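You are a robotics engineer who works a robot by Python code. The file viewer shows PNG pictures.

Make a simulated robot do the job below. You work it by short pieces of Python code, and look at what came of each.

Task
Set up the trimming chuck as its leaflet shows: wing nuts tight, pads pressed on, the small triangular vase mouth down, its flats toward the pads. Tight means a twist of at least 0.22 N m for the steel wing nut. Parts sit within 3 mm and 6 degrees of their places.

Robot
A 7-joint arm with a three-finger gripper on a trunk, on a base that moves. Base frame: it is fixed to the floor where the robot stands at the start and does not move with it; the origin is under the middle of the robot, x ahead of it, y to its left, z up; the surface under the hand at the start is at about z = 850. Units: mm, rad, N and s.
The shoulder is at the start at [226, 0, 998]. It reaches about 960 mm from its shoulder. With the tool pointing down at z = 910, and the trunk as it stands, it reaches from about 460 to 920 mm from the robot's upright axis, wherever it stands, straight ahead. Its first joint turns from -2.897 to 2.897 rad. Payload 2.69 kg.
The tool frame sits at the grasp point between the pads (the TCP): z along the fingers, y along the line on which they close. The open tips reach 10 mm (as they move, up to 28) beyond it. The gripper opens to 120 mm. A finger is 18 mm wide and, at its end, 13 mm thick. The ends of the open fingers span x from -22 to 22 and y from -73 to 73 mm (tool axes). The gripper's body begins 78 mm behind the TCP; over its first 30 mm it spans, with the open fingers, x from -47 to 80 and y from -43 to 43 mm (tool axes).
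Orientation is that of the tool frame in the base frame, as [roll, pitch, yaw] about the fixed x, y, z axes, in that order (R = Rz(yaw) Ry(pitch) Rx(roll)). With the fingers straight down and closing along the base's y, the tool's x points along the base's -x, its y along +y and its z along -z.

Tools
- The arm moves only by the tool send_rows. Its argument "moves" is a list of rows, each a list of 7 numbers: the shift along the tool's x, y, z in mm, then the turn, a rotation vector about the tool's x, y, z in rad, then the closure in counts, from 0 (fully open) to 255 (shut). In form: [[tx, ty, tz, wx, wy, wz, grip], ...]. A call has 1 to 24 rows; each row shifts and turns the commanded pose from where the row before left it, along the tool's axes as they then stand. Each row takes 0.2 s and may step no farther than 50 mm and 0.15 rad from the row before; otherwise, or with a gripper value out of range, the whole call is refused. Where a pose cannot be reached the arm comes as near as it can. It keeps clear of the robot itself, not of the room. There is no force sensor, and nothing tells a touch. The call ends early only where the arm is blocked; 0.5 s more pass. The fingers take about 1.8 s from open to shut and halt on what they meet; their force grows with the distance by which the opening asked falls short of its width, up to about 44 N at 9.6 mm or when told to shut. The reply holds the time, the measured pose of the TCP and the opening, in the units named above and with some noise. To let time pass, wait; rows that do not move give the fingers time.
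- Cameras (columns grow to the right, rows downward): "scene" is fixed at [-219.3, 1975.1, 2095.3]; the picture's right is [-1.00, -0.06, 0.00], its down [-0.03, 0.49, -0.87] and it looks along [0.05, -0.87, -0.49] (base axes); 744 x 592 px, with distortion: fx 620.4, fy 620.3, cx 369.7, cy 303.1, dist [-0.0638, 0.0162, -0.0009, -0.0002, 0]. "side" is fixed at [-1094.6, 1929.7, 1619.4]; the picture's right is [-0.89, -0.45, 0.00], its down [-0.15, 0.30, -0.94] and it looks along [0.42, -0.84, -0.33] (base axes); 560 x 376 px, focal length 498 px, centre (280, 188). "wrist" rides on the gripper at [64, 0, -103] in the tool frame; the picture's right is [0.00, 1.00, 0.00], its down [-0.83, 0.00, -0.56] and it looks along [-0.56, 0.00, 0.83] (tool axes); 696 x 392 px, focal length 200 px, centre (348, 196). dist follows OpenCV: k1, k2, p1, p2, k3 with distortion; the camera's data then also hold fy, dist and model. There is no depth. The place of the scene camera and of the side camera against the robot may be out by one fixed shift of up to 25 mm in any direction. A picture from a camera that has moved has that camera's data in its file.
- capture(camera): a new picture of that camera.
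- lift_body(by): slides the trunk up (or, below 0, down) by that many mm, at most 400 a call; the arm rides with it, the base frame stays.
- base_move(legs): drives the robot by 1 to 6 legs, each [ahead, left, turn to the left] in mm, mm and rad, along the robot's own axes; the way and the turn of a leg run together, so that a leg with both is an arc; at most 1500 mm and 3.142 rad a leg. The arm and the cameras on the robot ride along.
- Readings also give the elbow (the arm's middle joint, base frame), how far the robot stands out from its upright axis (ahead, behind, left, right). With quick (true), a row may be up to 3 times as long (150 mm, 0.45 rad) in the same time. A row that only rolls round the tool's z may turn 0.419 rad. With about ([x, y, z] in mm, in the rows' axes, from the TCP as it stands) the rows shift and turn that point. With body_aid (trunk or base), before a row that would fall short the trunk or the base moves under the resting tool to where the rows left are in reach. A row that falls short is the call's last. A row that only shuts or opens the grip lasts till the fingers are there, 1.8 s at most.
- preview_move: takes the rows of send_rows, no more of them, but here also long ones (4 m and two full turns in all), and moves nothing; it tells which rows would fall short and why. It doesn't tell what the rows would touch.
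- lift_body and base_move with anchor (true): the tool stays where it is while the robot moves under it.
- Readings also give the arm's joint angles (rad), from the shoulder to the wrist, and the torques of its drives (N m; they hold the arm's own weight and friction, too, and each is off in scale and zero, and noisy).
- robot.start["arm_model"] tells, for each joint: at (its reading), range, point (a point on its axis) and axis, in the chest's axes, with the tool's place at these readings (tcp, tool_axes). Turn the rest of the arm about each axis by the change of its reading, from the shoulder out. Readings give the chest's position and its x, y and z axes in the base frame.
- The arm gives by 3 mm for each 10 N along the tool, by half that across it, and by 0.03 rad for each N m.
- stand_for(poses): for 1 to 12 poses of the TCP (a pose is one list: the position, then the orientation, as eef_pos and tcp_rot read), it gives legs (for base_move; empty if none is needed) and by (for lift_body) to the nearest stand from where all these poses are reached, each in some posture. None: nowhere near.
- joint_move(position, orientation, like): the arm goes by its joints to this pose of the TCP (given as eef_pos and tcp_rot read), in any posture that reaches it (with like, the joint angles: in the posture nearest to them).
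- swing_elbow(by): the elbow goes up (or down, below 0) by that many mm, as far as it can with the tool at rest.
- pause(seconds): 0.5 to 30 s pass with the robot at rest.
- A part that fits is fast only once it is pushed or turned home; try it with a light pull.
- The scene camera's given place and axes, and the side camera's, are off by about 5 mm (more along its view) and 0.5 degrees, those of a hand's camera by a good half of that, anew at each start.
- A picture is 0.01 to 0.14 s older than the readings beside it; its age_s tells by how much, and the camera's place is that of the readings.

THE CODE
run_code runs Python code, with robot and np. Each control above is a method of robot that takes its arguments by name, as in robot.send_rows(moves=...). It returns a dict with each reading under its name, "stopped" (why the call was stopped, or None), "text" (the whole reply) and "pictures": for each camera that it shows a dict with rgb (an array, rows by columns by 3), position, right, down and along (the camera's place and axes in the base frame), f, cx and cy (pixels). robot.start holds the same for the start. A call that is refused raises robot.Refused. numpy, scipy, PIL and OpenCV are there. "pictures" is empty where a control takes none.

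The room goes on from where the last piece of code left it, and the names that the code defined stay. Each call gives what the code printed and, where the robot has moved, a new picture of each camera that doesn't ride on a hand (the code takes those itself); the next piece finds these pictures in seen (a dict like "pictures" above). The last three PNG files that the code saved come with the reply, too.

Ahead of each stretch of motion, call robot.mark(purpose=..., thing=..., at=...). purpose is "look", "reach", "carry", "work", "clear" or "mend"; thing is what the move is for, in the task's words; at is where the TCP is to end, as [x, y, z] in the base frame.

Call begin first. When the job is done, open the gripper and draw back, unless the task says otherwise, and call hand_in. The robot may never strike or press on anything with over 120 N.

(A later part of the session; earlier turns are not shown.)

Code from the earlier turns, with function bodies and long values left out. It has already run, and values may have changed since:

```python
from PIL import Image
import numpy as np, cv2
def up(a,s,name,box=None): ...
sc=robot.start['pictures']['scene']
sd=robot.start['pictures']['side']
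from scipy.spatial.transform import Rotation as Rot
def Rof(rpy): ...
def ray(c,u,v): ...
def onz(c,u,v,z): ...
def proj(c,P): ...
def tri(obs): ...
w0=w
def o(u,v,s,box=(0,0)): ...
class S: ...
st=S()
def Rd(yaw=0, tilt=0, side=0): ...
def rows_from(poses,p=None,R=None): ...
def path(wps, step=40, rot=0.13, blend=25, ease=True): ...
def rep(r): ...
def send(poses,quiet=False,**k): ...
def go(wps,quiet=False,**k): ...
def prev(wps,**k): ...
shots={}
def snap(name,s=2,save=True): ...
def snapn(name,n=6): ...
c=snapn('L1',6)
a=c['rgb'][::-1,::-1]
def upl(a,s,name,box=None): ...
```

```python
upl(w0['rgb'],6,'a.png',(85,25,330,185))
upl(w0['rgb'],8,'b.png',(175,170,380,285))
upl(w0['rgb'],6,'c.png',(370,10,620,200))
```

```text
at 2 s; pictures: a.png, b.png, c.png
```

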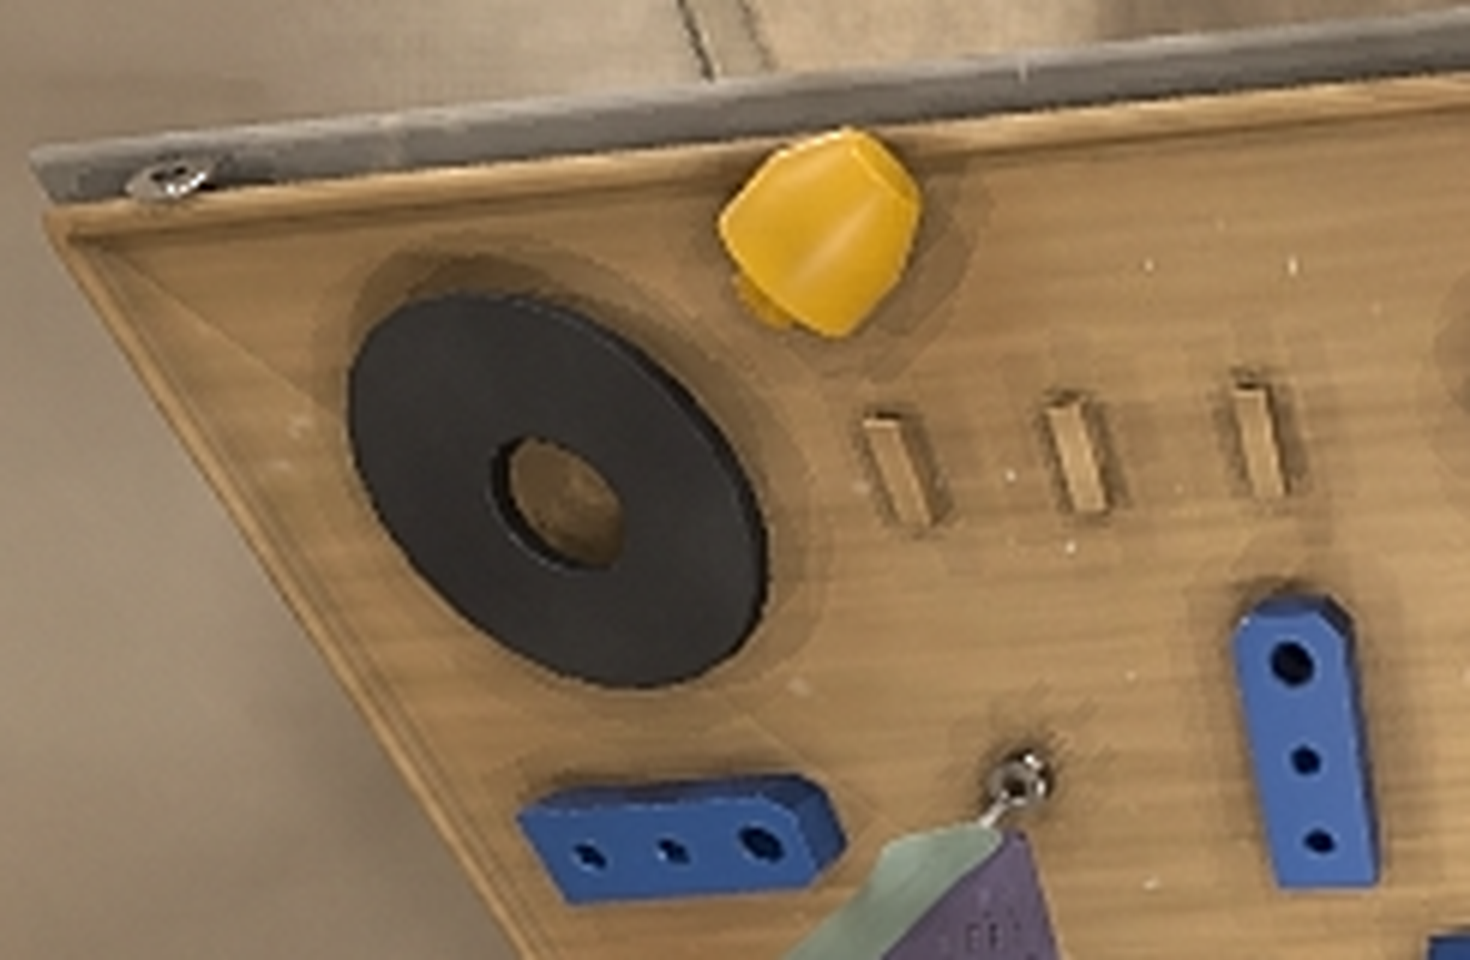

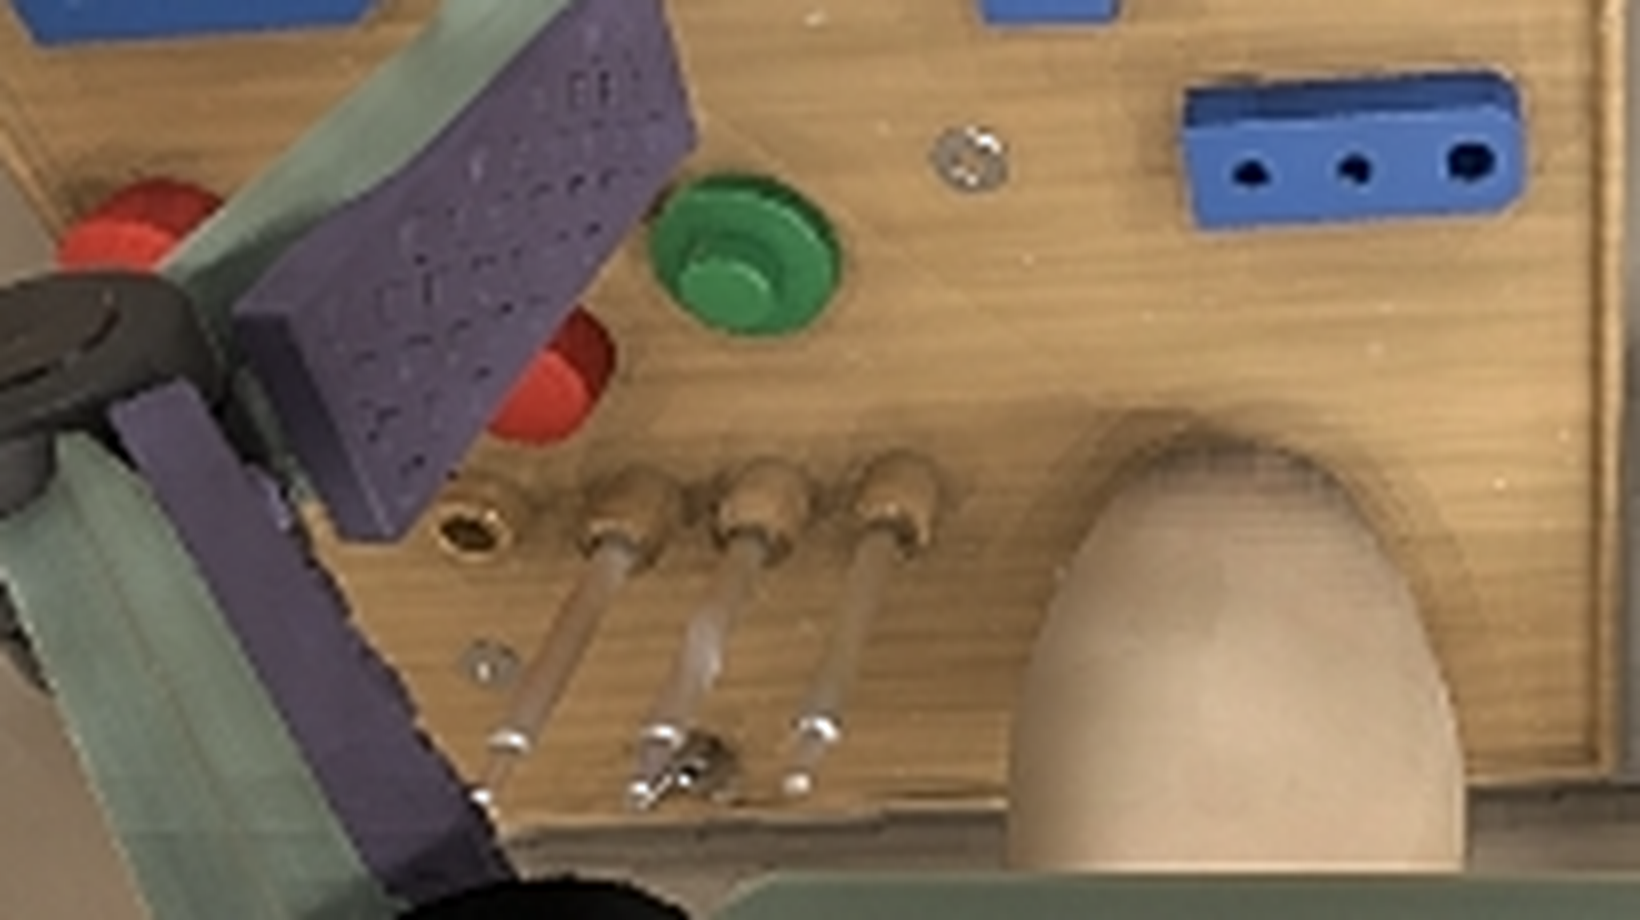

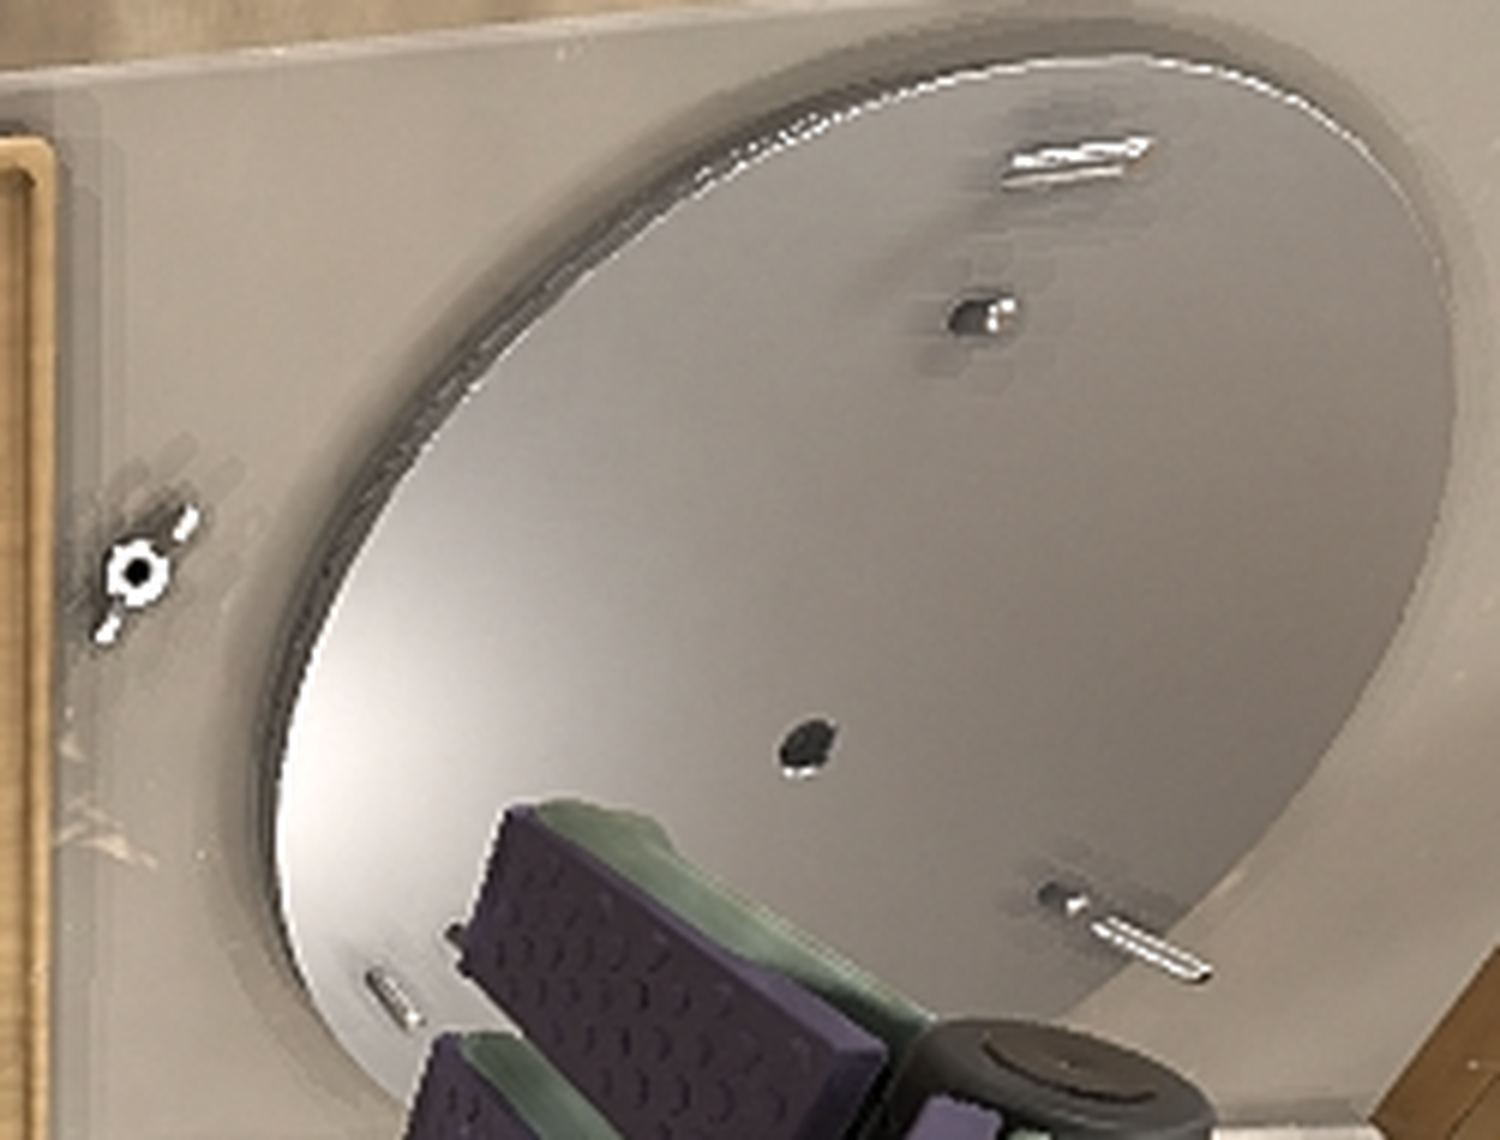

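```python
B=(85,25)
pg=onz(w0,*o(762,305,6,B),870);tp=onz(w0,*o(885,168,6,B),870);print(pg,tp,np.degrees(np.arctan2(*(tp-pg)[[1,0]])))
print(onz(w0,*o(720,225,6,B),870),onz(w0,*o(838,338,6,B),870))
# arm model FK
am=robot.start['arm_model']
def fk(q,chest=None):
    T=np.eye(4);pts=[]
    for i in range(7):
        ax=np.array(am['axis'][i]);ax=ax/np.linalg.norm(ax);p=np.array(am['point'][i])
        pts.append(T[:3,:3]@p+T[:3,3])
        Rr=Rot.from_rotvec(ax*(q[i]-am['at'][i])).as_matrix();M=np.eye(4);M[:3,:3]=Rr;M[:3,3]=p-Rr@p;T=T@M
    ch=np.array(st.last['chest position']) if chest is None else chest
    return T[:3,:3]@np.array(am['tcp'])+T[:3,3]+ch,T[:3,:3]@np.array(am['tool_axes']).T,np.array(pts)+ch
print(fk(st.last['joint angles'])[0],st.last['eef_pos'],st.last['chest position'])
for yaw,t in [(135,-45),(135,-38),(135,-52),(-45,38),(-45,45)]:
    print(yaw,t); prev([([600,200,1020],Rd(yaw*.4,0),0),([470,-60,960],Rd(yaw,t),0),([500,-88,885],Rd(yaw,t),0)])
```

```text
[ 521.23 -111.86  870.  ] [496.72 -77.39 870.  ] 125.41914643133646
[ 506.75 -115.35  870.  ] [527.4  -97.39 870.  ]
[ 762.65  335.1  1046.76] [764.6, 333.5, 1046.6] [125.1, 0.4, 997.9]
135 -45
would fall short: row 19, 20, 21, 22, 23, 24 (row 19: joint 4 at its end (1 is at the shoulder); short by 10.0 mm and 0.052 rad; the last pose is in reach with the trunk moved by -200.0 mm; with body_aid the robot looks for a place from which the rows are in reach)
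135 -38
would fall short: row 19, 20, 21, 22, 23 (row 19: joint 4 at its end (1 is at the shoulder); short by 21.0 mm and 0.105 rad; the last pose is in reach with the trunk moved by -150.0 mm; with body_aid the robot looks for a place from which the rows are in reach)
135 -52
would fall short: row 19, 20, 21, 22, 23, 24 (row 19: joint 4 at its end (1 is at the shoulder); short by 16.0 mm and 0.087 rad; the last pose is in reach with the trunk moved by -200.0 mm; with body_aid the robot looks for a place from which the rows are in reach)
-45 38
would fall short: row 12, 13, 14, 15, 16 (row 12: joint 4 at its end (1 is at the shoulder); short by 16.0 mm and 0.035 rad; the last pose is in reach with the trunk moved by -150.0 mm; with body_aid the robot looks for a place from which the rows are in reach)
-45 45
would fall short: row 12, 13, 14, 15, 16 (row 12: joint 4 at its end (1 is at the shoulder); short by 30.0 mm and 0.087 rad; the last pose is in reach with the trunk moved by -200.0 mm; with body_aid the robot looks for a place from which the rows are in reach)
at 2 s; pictures: scene, side
```

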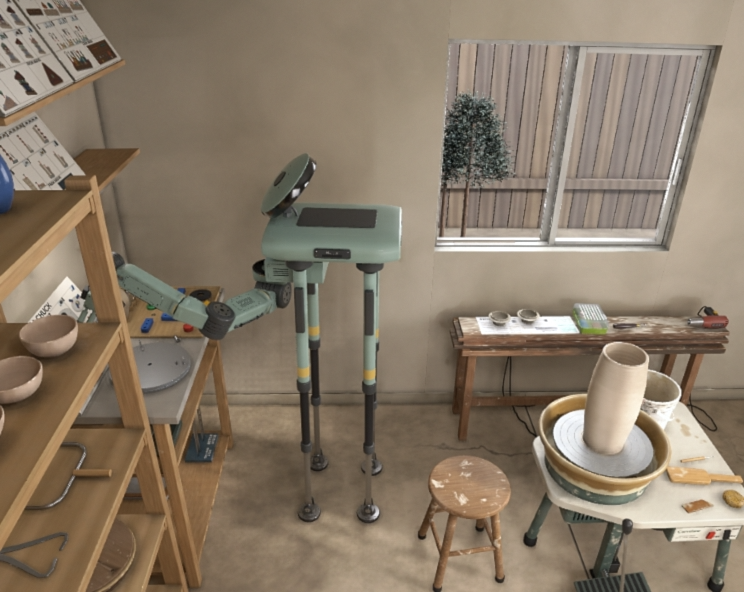

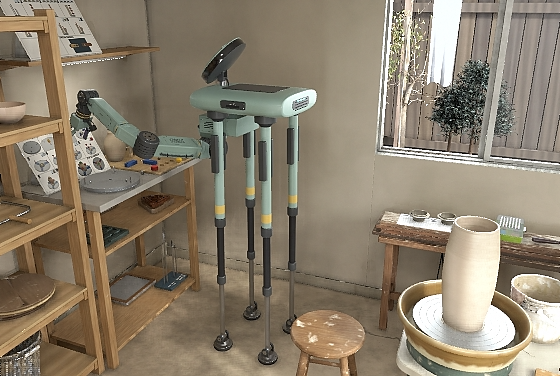

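```python
print('stool',tri([(sc,470,483),(sd,328,331)]))
print('stool edge',onz(sc,429,483,480),onz(sc,470,456,480))
print('low bench corner',tri([(sc,455,337),(sd,375,228)]))
print('feet',[onz(sc,u,v,10) for u,v in [(309,514),(369,514),(319,464),(372,467)]])
def pose6(p,R): return [*map(float,p),*map(float,Rot.from_matrix(R).as_euler('xyz'))]
print(robot.stand_for(poses=[pose6([450,-20,960],Rd(125,-45)),pose6([500,-88,885],Rd(125,-45)),pose6([635,330,900],Rd(20,45)),pose6([562,-184,885],Rd(0,0))]))
```

```text
stool (array([-495.5 ,  289.16,  384.07]), [array([-0.5,  1.4]), array([ 0.7, -1.1])])
stool edge [-337.82  384.24  480.  ] [-493.2   240.16  480.  ]
low bench corner (array([-469.39, -446.11,  553.06]), [array([-1.1,  2.5]), array([ 1.3, -2. ])])
feet [array([146.88, 132.42,  10.  ]), array([-110.5 ,  117.08,   10.  ]), array([ 142.19, -171.38,   10.  ]), array([-108.13, -166.27,   10.  ])]
{'stopped': None, 'text': 'legs: []\nby: -200.0', 'legs': [], 'by': -200.0, 'pictures': {}}
at 2 s; pictures: scene, side
```

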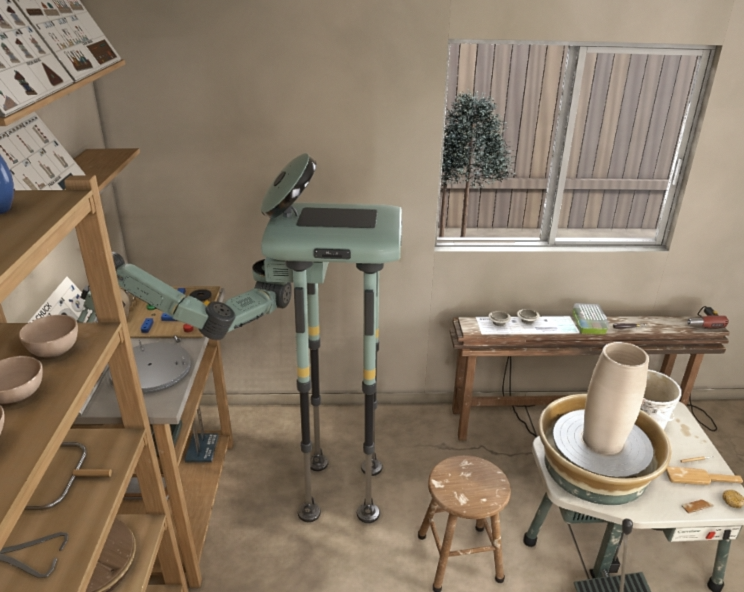

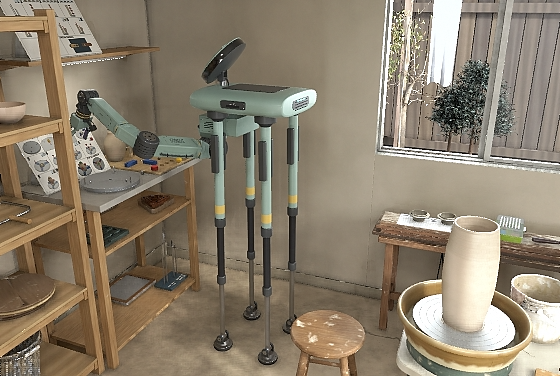

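```python
robot.mark(purpose='reach',thing='yellow centre cone',at=[500,-88,885])
go([([680,260,1010],Rd(45,8),0)])
c=snapn('A1',4); upl(c['rgb'],2,'A1.png')
go([([590,120,985],Rd(90,-12),0)])
c=snapn('A2',4); upl(c['rgb'],2,'A2.png')
```

```text
t 4.6 pos [679.5, 261.5, 1011.7] err [-0.5  1.5  1.7] rot err [3. 1. 2.] w 120.0 stop None
   q [-1.367, 1.888, 1.227, 1.609, 1.354, 1.826, 2.04] tq [1.39, 14.52, -8.9, -4.47, -0.02, 0.3, -0.09] elbow [325.5, 323.8, 1123.1]
t 6.7 pos [589.6, 119.9, 984.6] err [-0.4 -0.1 -0.4] rot err [3. 2. 0.] w 120.0 stop None
   q [-1.501, 1.887, 1.175, 1.972, 0.942, 1.674, 0.958] tq [0.78, 11.43, -8.15, -5.8, -0.39, 0.19, -0.1] elbow [283.8, 335.4, 1123.0]
at 7 s; pictures: scene, side, A1.png, A2.png
```

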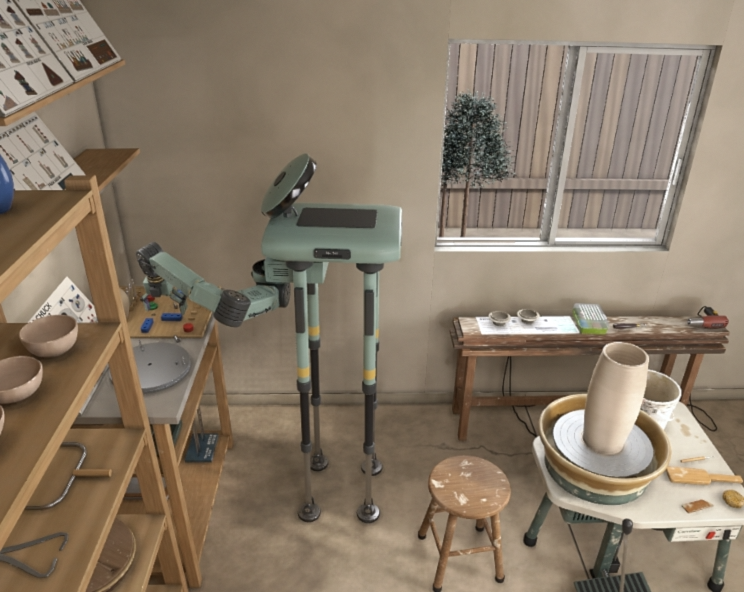

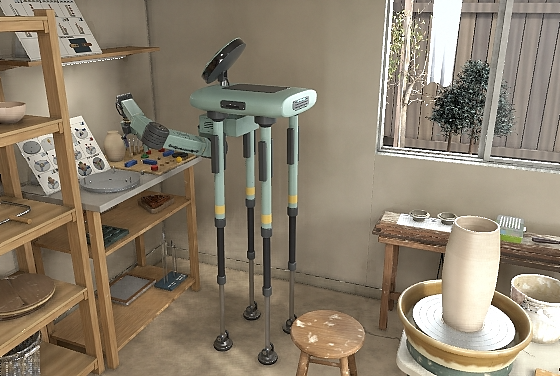

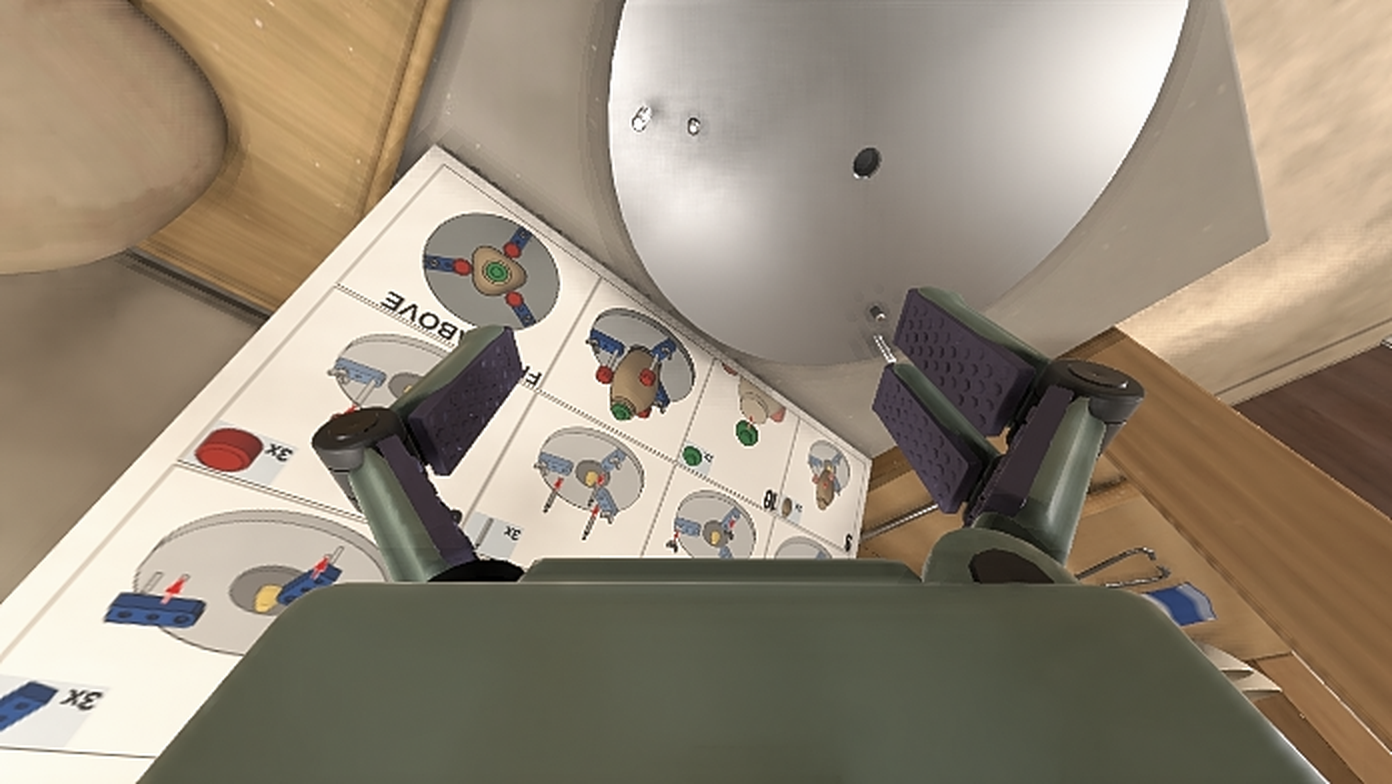

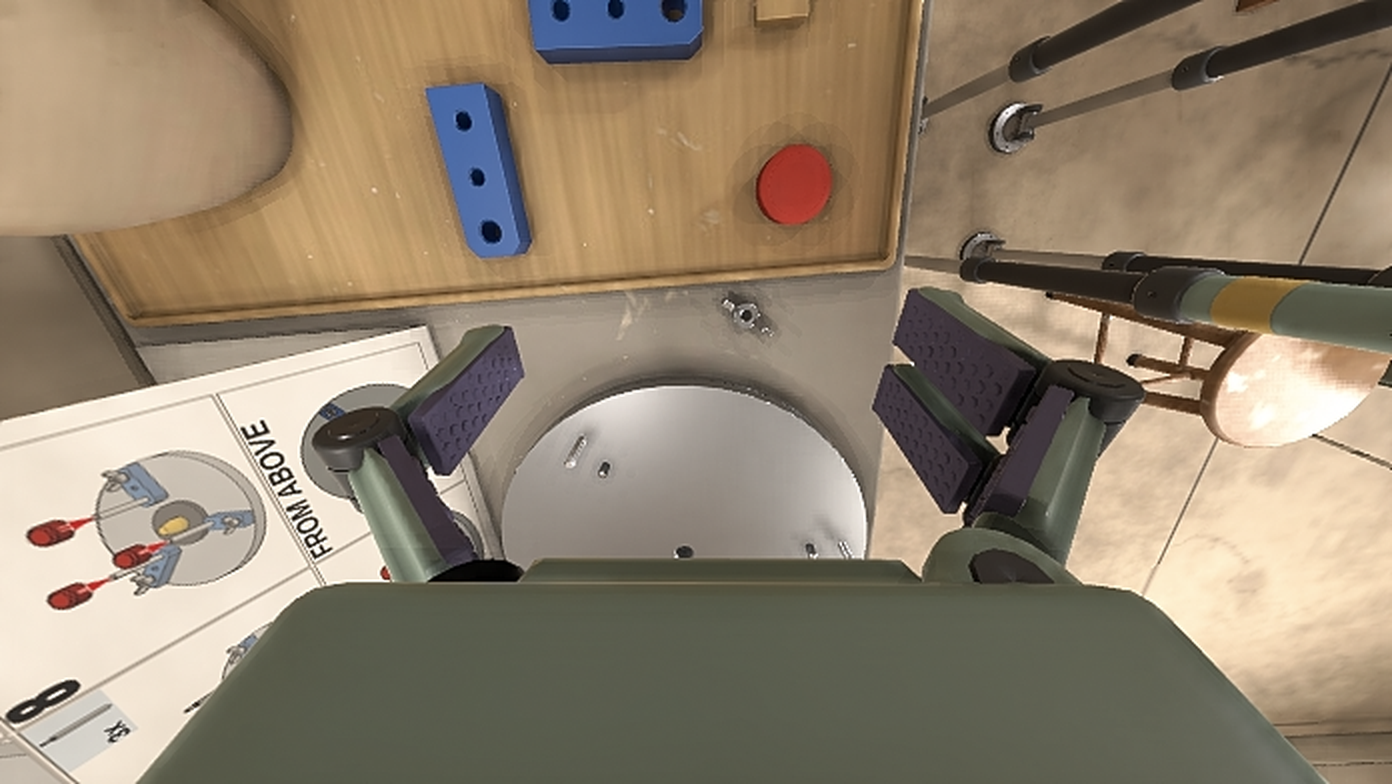

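```python
go([([510,-40,955],Rd(122,-28),0)])
c=snapn('A3',4); upl(c['rgb'],2,'A3.png')
```

```text
t 8.3 pos [507.8, -39.7, 955.1] err [-2.2  0.3  0.1] rot err [-1.  0.  5.] w 120.0 stop None
   q [-1.679, 1.918, 0.998, 2.534, 0.888, 1.094, 0.051] tq [0.47, 7.23, -5.91, -7.72, -0.17, -0.61, -0.2] elbow [220.2, 332.4, 1140.7]
at 8 s; pictures: scene, side, A3.png
```

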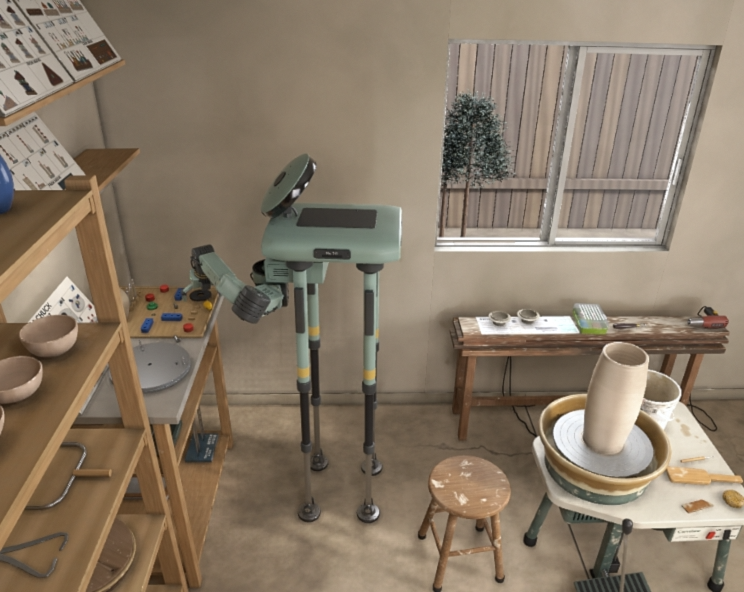

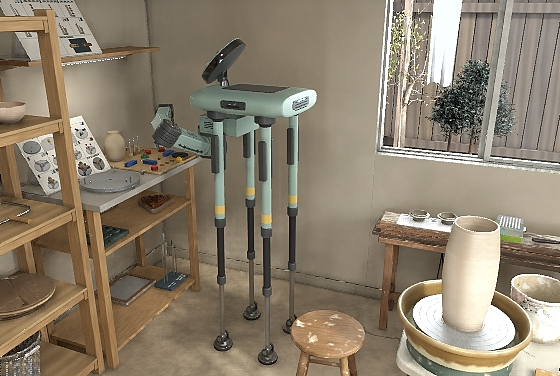

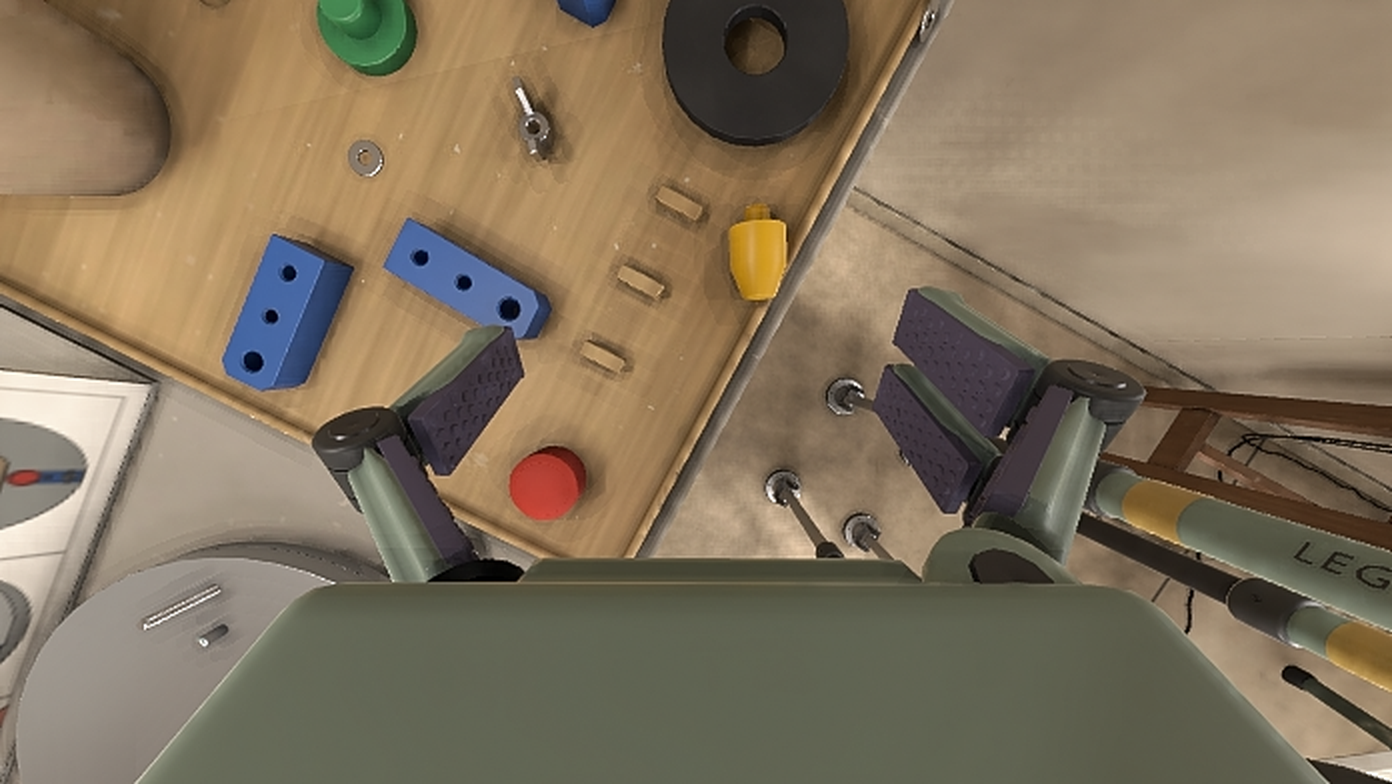

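```python
np.set_printoptions(precision=3,suppress=True,linewidth=170)
for n,c in shots.items():
    Rc=np.stack([c['right'],c['down'],c['along']],1)
    print(n,c['R'].T@(c['position']-c['tcp']),Rot.from_matrix(c['R'].T@Rc).as_rotvec()*1000,c['f'])
def ortho(c,z,x0,x1,y0,y1,res=.5):
    # picture: up = +x, left = +y
    xs=np.arange(x1,x0,-res);ys=np.arange(y1,y0,-res)
    X,Y=np.meshgrid(xs,ys,indexing='ij')
    P=np.stack([X.ravel(),Y.ravel(),np.full(X.size,z)],1)
    uv=proj(c,P).astype(np.float32)
    uv[(P-c['position'])@c['along']<10]=-100
    return cv2.remap(c['rgb'],uv[:,0].reshape(X.shape),uv[:,1].reshape(X.shape),cv2.INTER_CUBIC)
ims=[ortho(shots[n],856,450,950,-300,200,.8) for n in ['w0','A2','A3']]
Image.fromarray(np.hstack(ims)).save('a.png')
upl(shots['A3']['rgb'],10,'b.png',(335,85,425,170))
```

```text
w0 [  65.103    0.836 -101.635] [-463.459 -459.367 1513.652] 200.5
L1 [  65.403    1.185 -102.639] [-462.7   -458.27  1516.218] 200.5
A1 [  65.397    0.569 -101.295] [-460.96  -460.631 1517.966] 200.5
A2 [  62.411    0.596 -103.113] [-463.678 -460.28  1519.723] 200.5
A3 [  63.316    0.087 -104.166] [-463.435 -460.988 1515.192] 200.5
at 8 s; pictures: a.png, b.png
```

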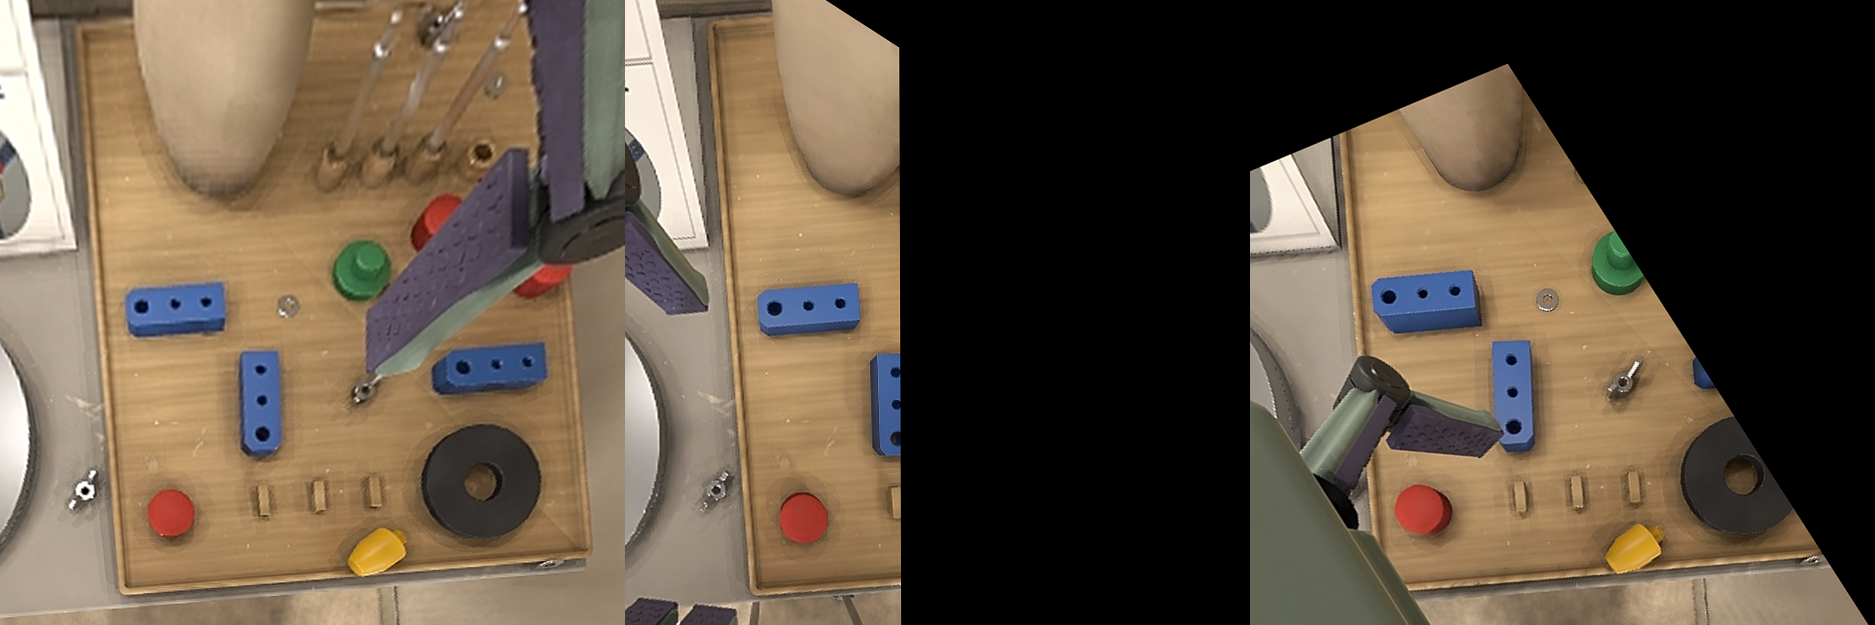

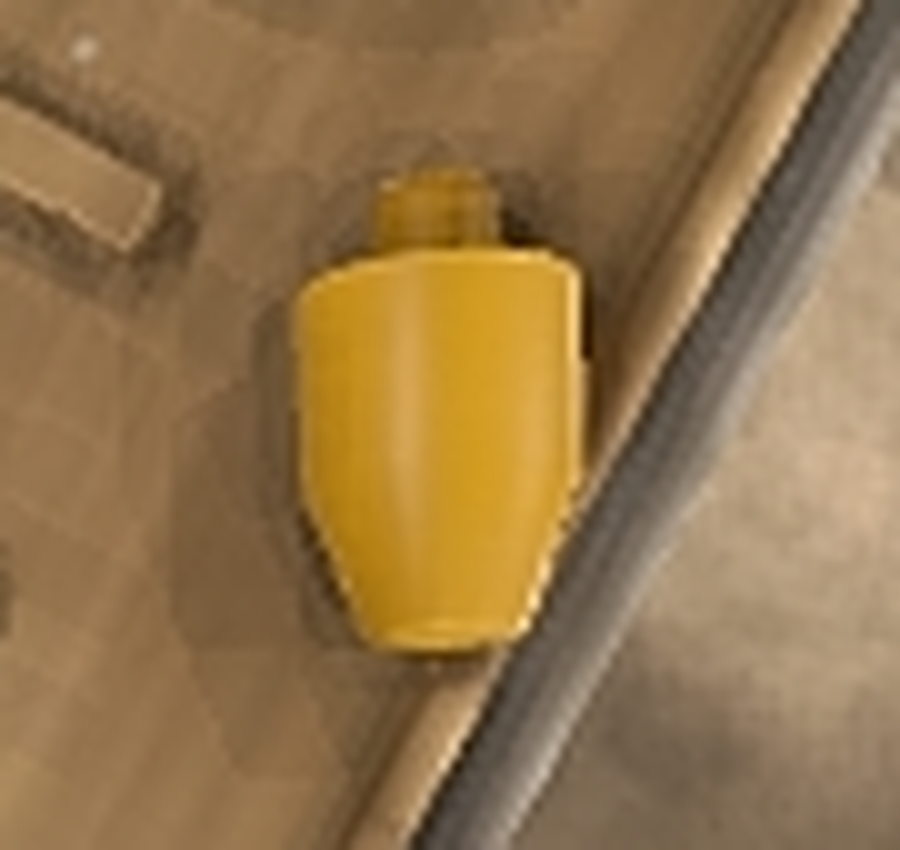

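```python
for n,c in shots.items():
    Rc=np.stack([c['right'],c['down'],c['along']],1)
    print(n,c['cR'].T@(c['position']-c['cp']),Rot.from_matrix(c['cR'].T@Rc).as_rotvec()*1000)
r=robot.capture(camera='wrist');print(r['text'],r['taken'])
print(st.last['text'])
# feature picks (2x picture coords), refined to dark/bright blob centres
def blob(c,u,v,rad=5,sign=-1,frac=.5):
    g=c['rgb'].astype(float).mean(2) if not isinstance(sign,tuple) else c['rgb'].astype(float)@np.array(sign)
    s=1 if isinstance(sign,tuple) else sign
    k=6
    for it in range(3):
        xs=np.arange(-rad,rad+1e-6,1/k)
        U,V=np.meshgrid(u+xs,v+xs)
        p=s*cv2.remap(g.astype(np.float32),U.astype(np.float32),V.astype(np.float32),cv2.INTER_CUBIC)
        rr=np.hypot(U-u,V-v)
        bg=np.median(p[(rr>rad*.85)&(rr<=rad)]);pk=p[rr<rad*.6].max()
        wgt=np.clip((p-bg)/(pk-bg)-frac+.15,0,.3)*(rr<rad)
        u,v=(wgt*U).sum()/wgt.sum(),(wgt*V).sum()/wgt.sum()
    return u,v
for n in ['w0','A2','A3']:
    pass
upl(shots['A3']['rgb'],5,'a.png',(100,20,380,200))
upl(shots['A2']['rgb'],5,'b.png',(170,0,450,180))
upl(shots['w0']['rgb'],5,'c.png',(160,60,440,240))
```

```text
w0 [  65.     1.  -101.7] [-461.952 -459.488 1515.183]
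L1 [  64.744   -0.317 -104.489] [-460.86  -455.386 1518.076]
A1 [  64.6      1.626 -102.791] [-464.38  -459.312 1517.396]
A2 [  62.78     0.8   -102.487] [-467.601 -461.672 1518.798]
A3 [  62.077    1.695 -104.94 ] [-462.507 -460.776 1510.196]
taken 
clock: 8.3
eef_pos: [507.8, -39.7, 955.1]
tcp_rot: [3.141, -0.489, -1.007]
gripper_width: 120.0
joint angles: [-1.679, 1.918, 0.998, 2.534, 0.888, 1.094, 0.051]
joint torques: [0.47, 7.23, -5.91, -7.72, -0.17, -0.61, -0.2]
elbow: [220.2, 332.4, 1140.7]
joints allow a turn about the tool's z of: [3.316, -0.175]
trunk travel left (down, up): [-575.0, 38.0]
robot x, y, heading: [-1.7, 0.5, 0.001]
stands out: [575.0, 306.0, 409.0, 306.0]
chest position: [125.1, 0.5, 997.3]
chest axes: [[1.0, 0.0, 0.0], [0.0, 1.0, 0.0], [0.0, 0.0, 1.0]]
at 8 s; pictures: a.png, b.png, c.png
```

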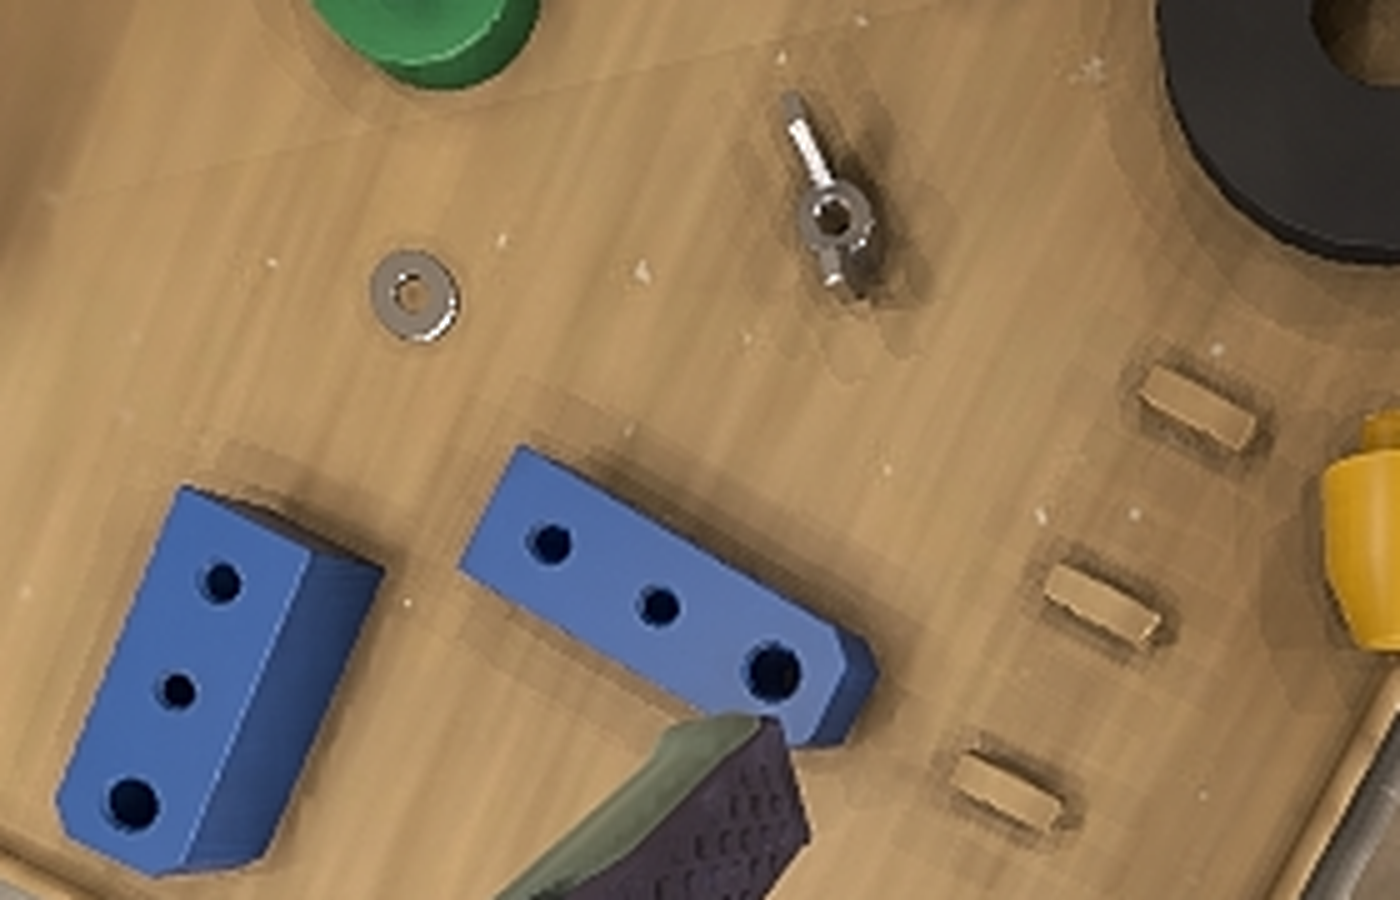

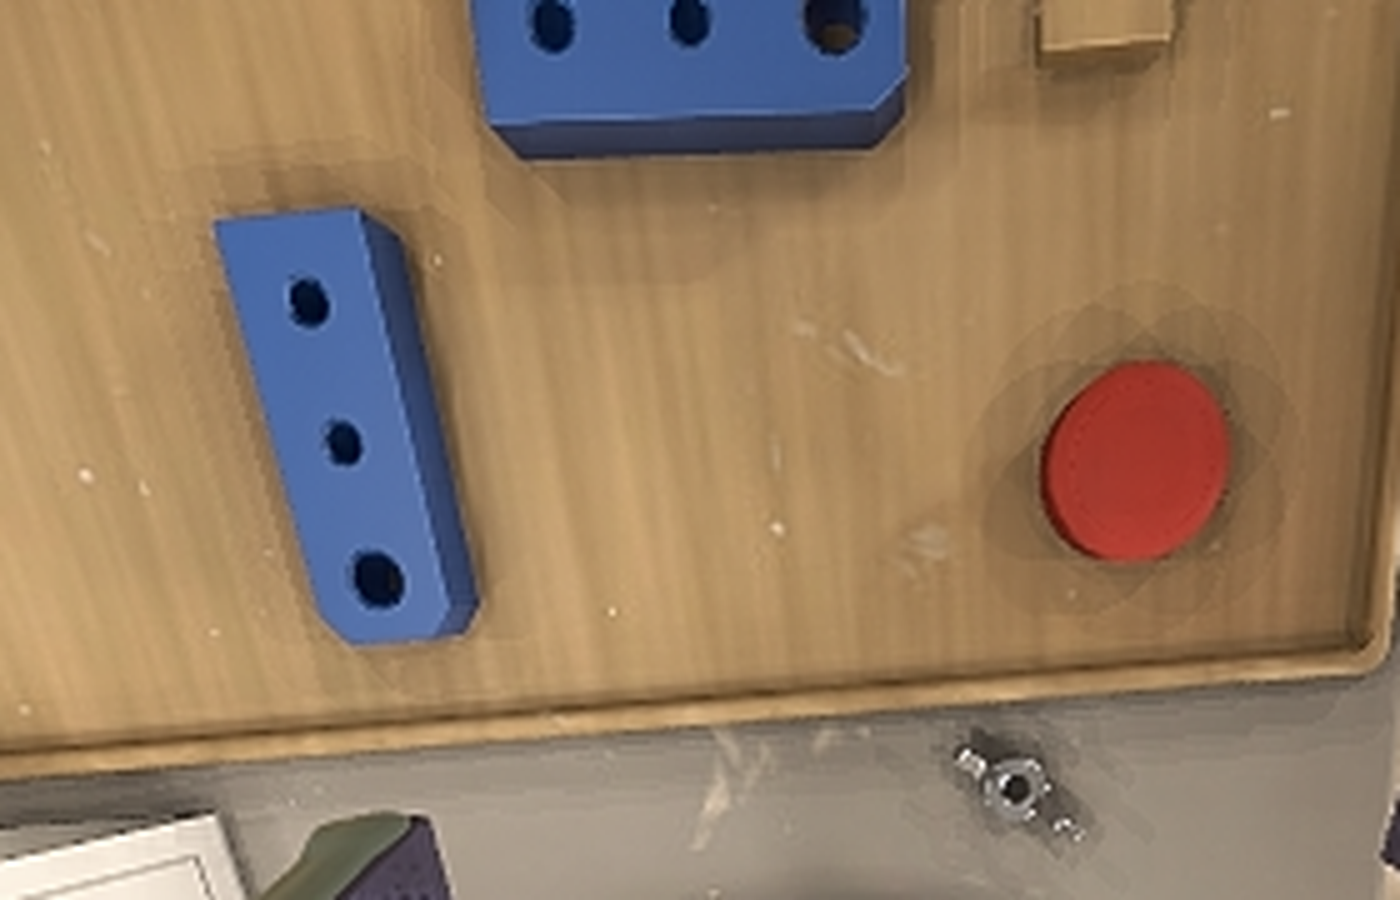

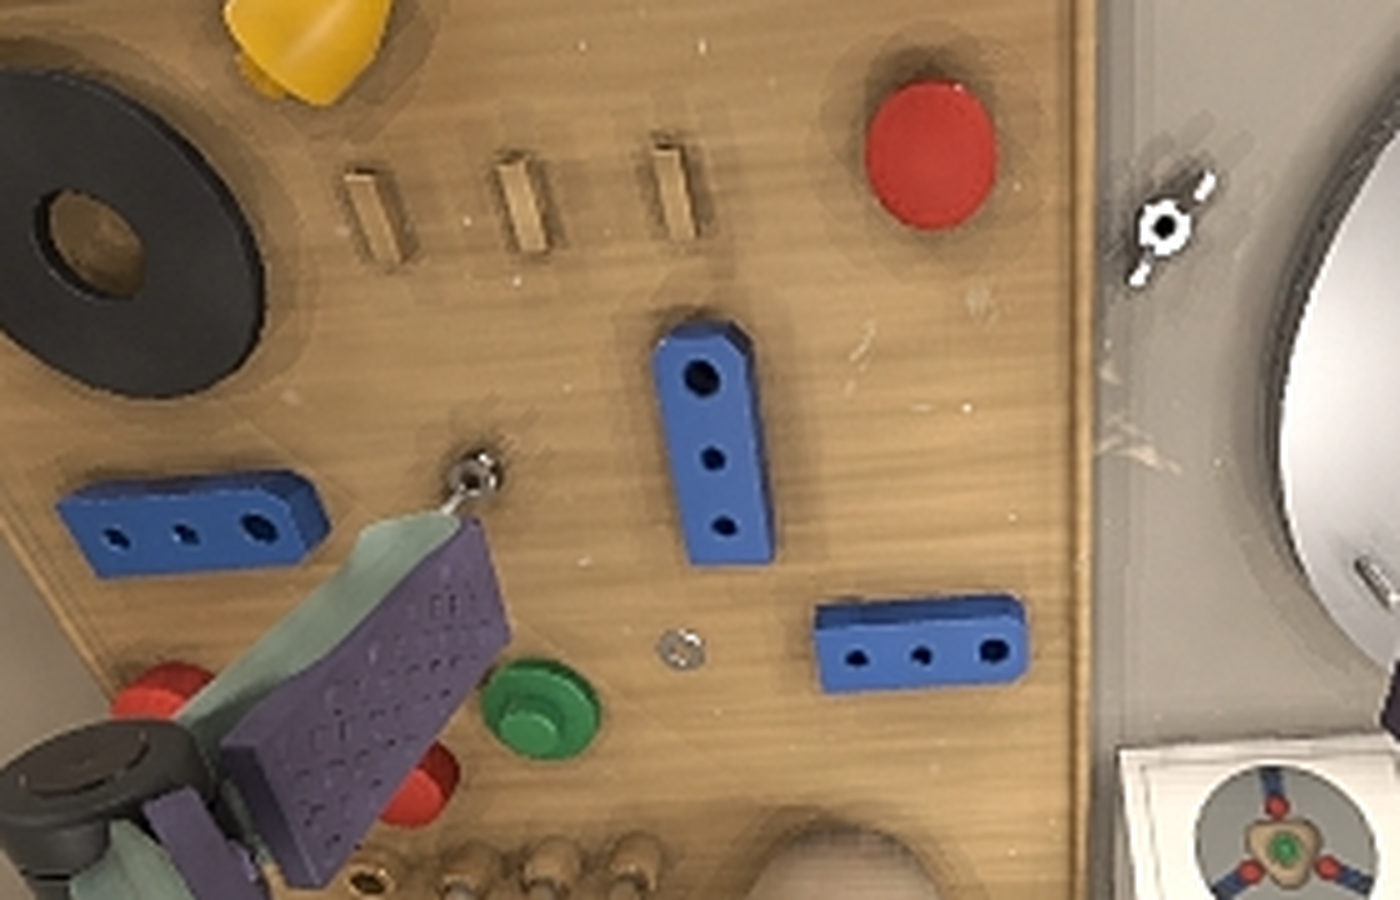

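```python
obs={}  # name -> {shot:(u,v)}
def add(pt,shot,u,v,s=1,box=(0,0),rad=None,sign=-1):
    u,v=o(u,v,s,box)
    if rad: u,v=blob(shots[shot],u,v,rad,sign)
    obs.setdefault(pt,{})[shot]=(u,v)
for n,(u,v,r_) in dict(b2o=(221,583,6.5),b2m=(177,691,6.5),b2b=(132,804,8),b1o=(549,543,7),b1m=(659,607,7),b1b=(774,673,8.5)).items(): add(n,'A3',u,v,5,(100,20),r_)
for n,(u,v,r_) in dict(b2o=(309,302,7),b2m=(343,442,7),b2b=(378,579,8.5)).items(): add(n,'A2',u,v,5,(170,0),r_)
for n,(u,v) in dict(b1o=(552,23),b1m=(689,21),nutA=(1016,788)).items(): add(n,'A2',u,v,5,(170,0))
for n,(u,v,r_) in dict(b2o=(856,658,4.5),b2m=(921,655,4.5),b2b=(993,651,5),b1o=(724,526,5),b1m=(712,459,5),b1b=(701,377,6),nutA=(1164,227,4.5)).items(): add(n,'w0',u,v,5,(160,60),r_)
add('hole','w0',1009,268,2,(0,0),8);add('hole','A1',866,162,2,(0,0),11);add('hole','A2',684,552,2)
add('lBR','w0',1119,749,5,(160,60));add('lBR','A2',217,814,5,(170,0));add('lBR','A1',437,144,2);add('lBR','A3',157,380,2)
add('wash1','w0',681,649,5,(160,60));add('wash1','A3',413,295,5,(100,20))
add('nutB','w0',473,474,5,(160,60));add('nutB','A3',831,217,5,(100,20))
for k,v in obs.items():
    P,e=tri([(shots[s],*uv) for s,uv in v.items()]);print(k,P,list(v),e)
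```

```text
b2o [701.859  32.893 869.511] ['A3', 'A2', 'w0'] [array([2., 3.]), array([-0.5,  2.2]), array([-2.1,  0.8])]
b2m [700.29   56.876 869.086] ['A3', 'A2', 'w0'] [array([2. , 2.6]), array([-0.6,  2. ]), array([-2. ,  0.7])]
b2b [698.68   82.741 868.22 ] ['A3', 'A2', 'w0'] [array([2. , 2.2]), array([-0.5,  2.1]), array([-2. ,  0.7])]
b1o [649.54   -9.019 870.393] ['A3', 'A2', 'w0'] [array([1.4, 3.4]), array([-0.8,  2.5]), array([-2.4,  0.9])]
b1m [625.79   -9.822 869.953] ['A3', 'A2', 'w0'] [array([1.2, 3.2]), array([-1.4,  2.1]), array([-2.3,  0.7])]
b1b [605.127 -10.294 857.807] ['A3', 'w0'] [array([1.9, 1.9]), array([-0.4,  1.7])]
nutA [557.793 130.225 853.608] ['A2', 'w0'] [array([0. , 2.1]), array([-1.8,  0. ])]
hole [596.178 305.148 864.983] ['w0', 'A1', 'A2'] [array([-1.8, -0. ]), array([-0.4,  1.1]), array([0.8, 1.3])]
lBR [759.888 137.175 845.372] ['w0', 'A2', 'A1', 'A3'] [array([-2.1,  0.3]), array([0.1, 0.9]), array([-1. ,  1.9]), array([2.4, 3.4])]
wash1 [713.834 -35.388 847.611] ['w0', 'A3'] [array([-1.1,  1.6]), array([2.8, 3.9])]
nutB [640.45  -94.748 855.561] ['w0', 'A3'] [array([-1.6,  2.4]), array([2.6, 5.5])]
at 8 s; pictures: none, as the robot has not moved
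```

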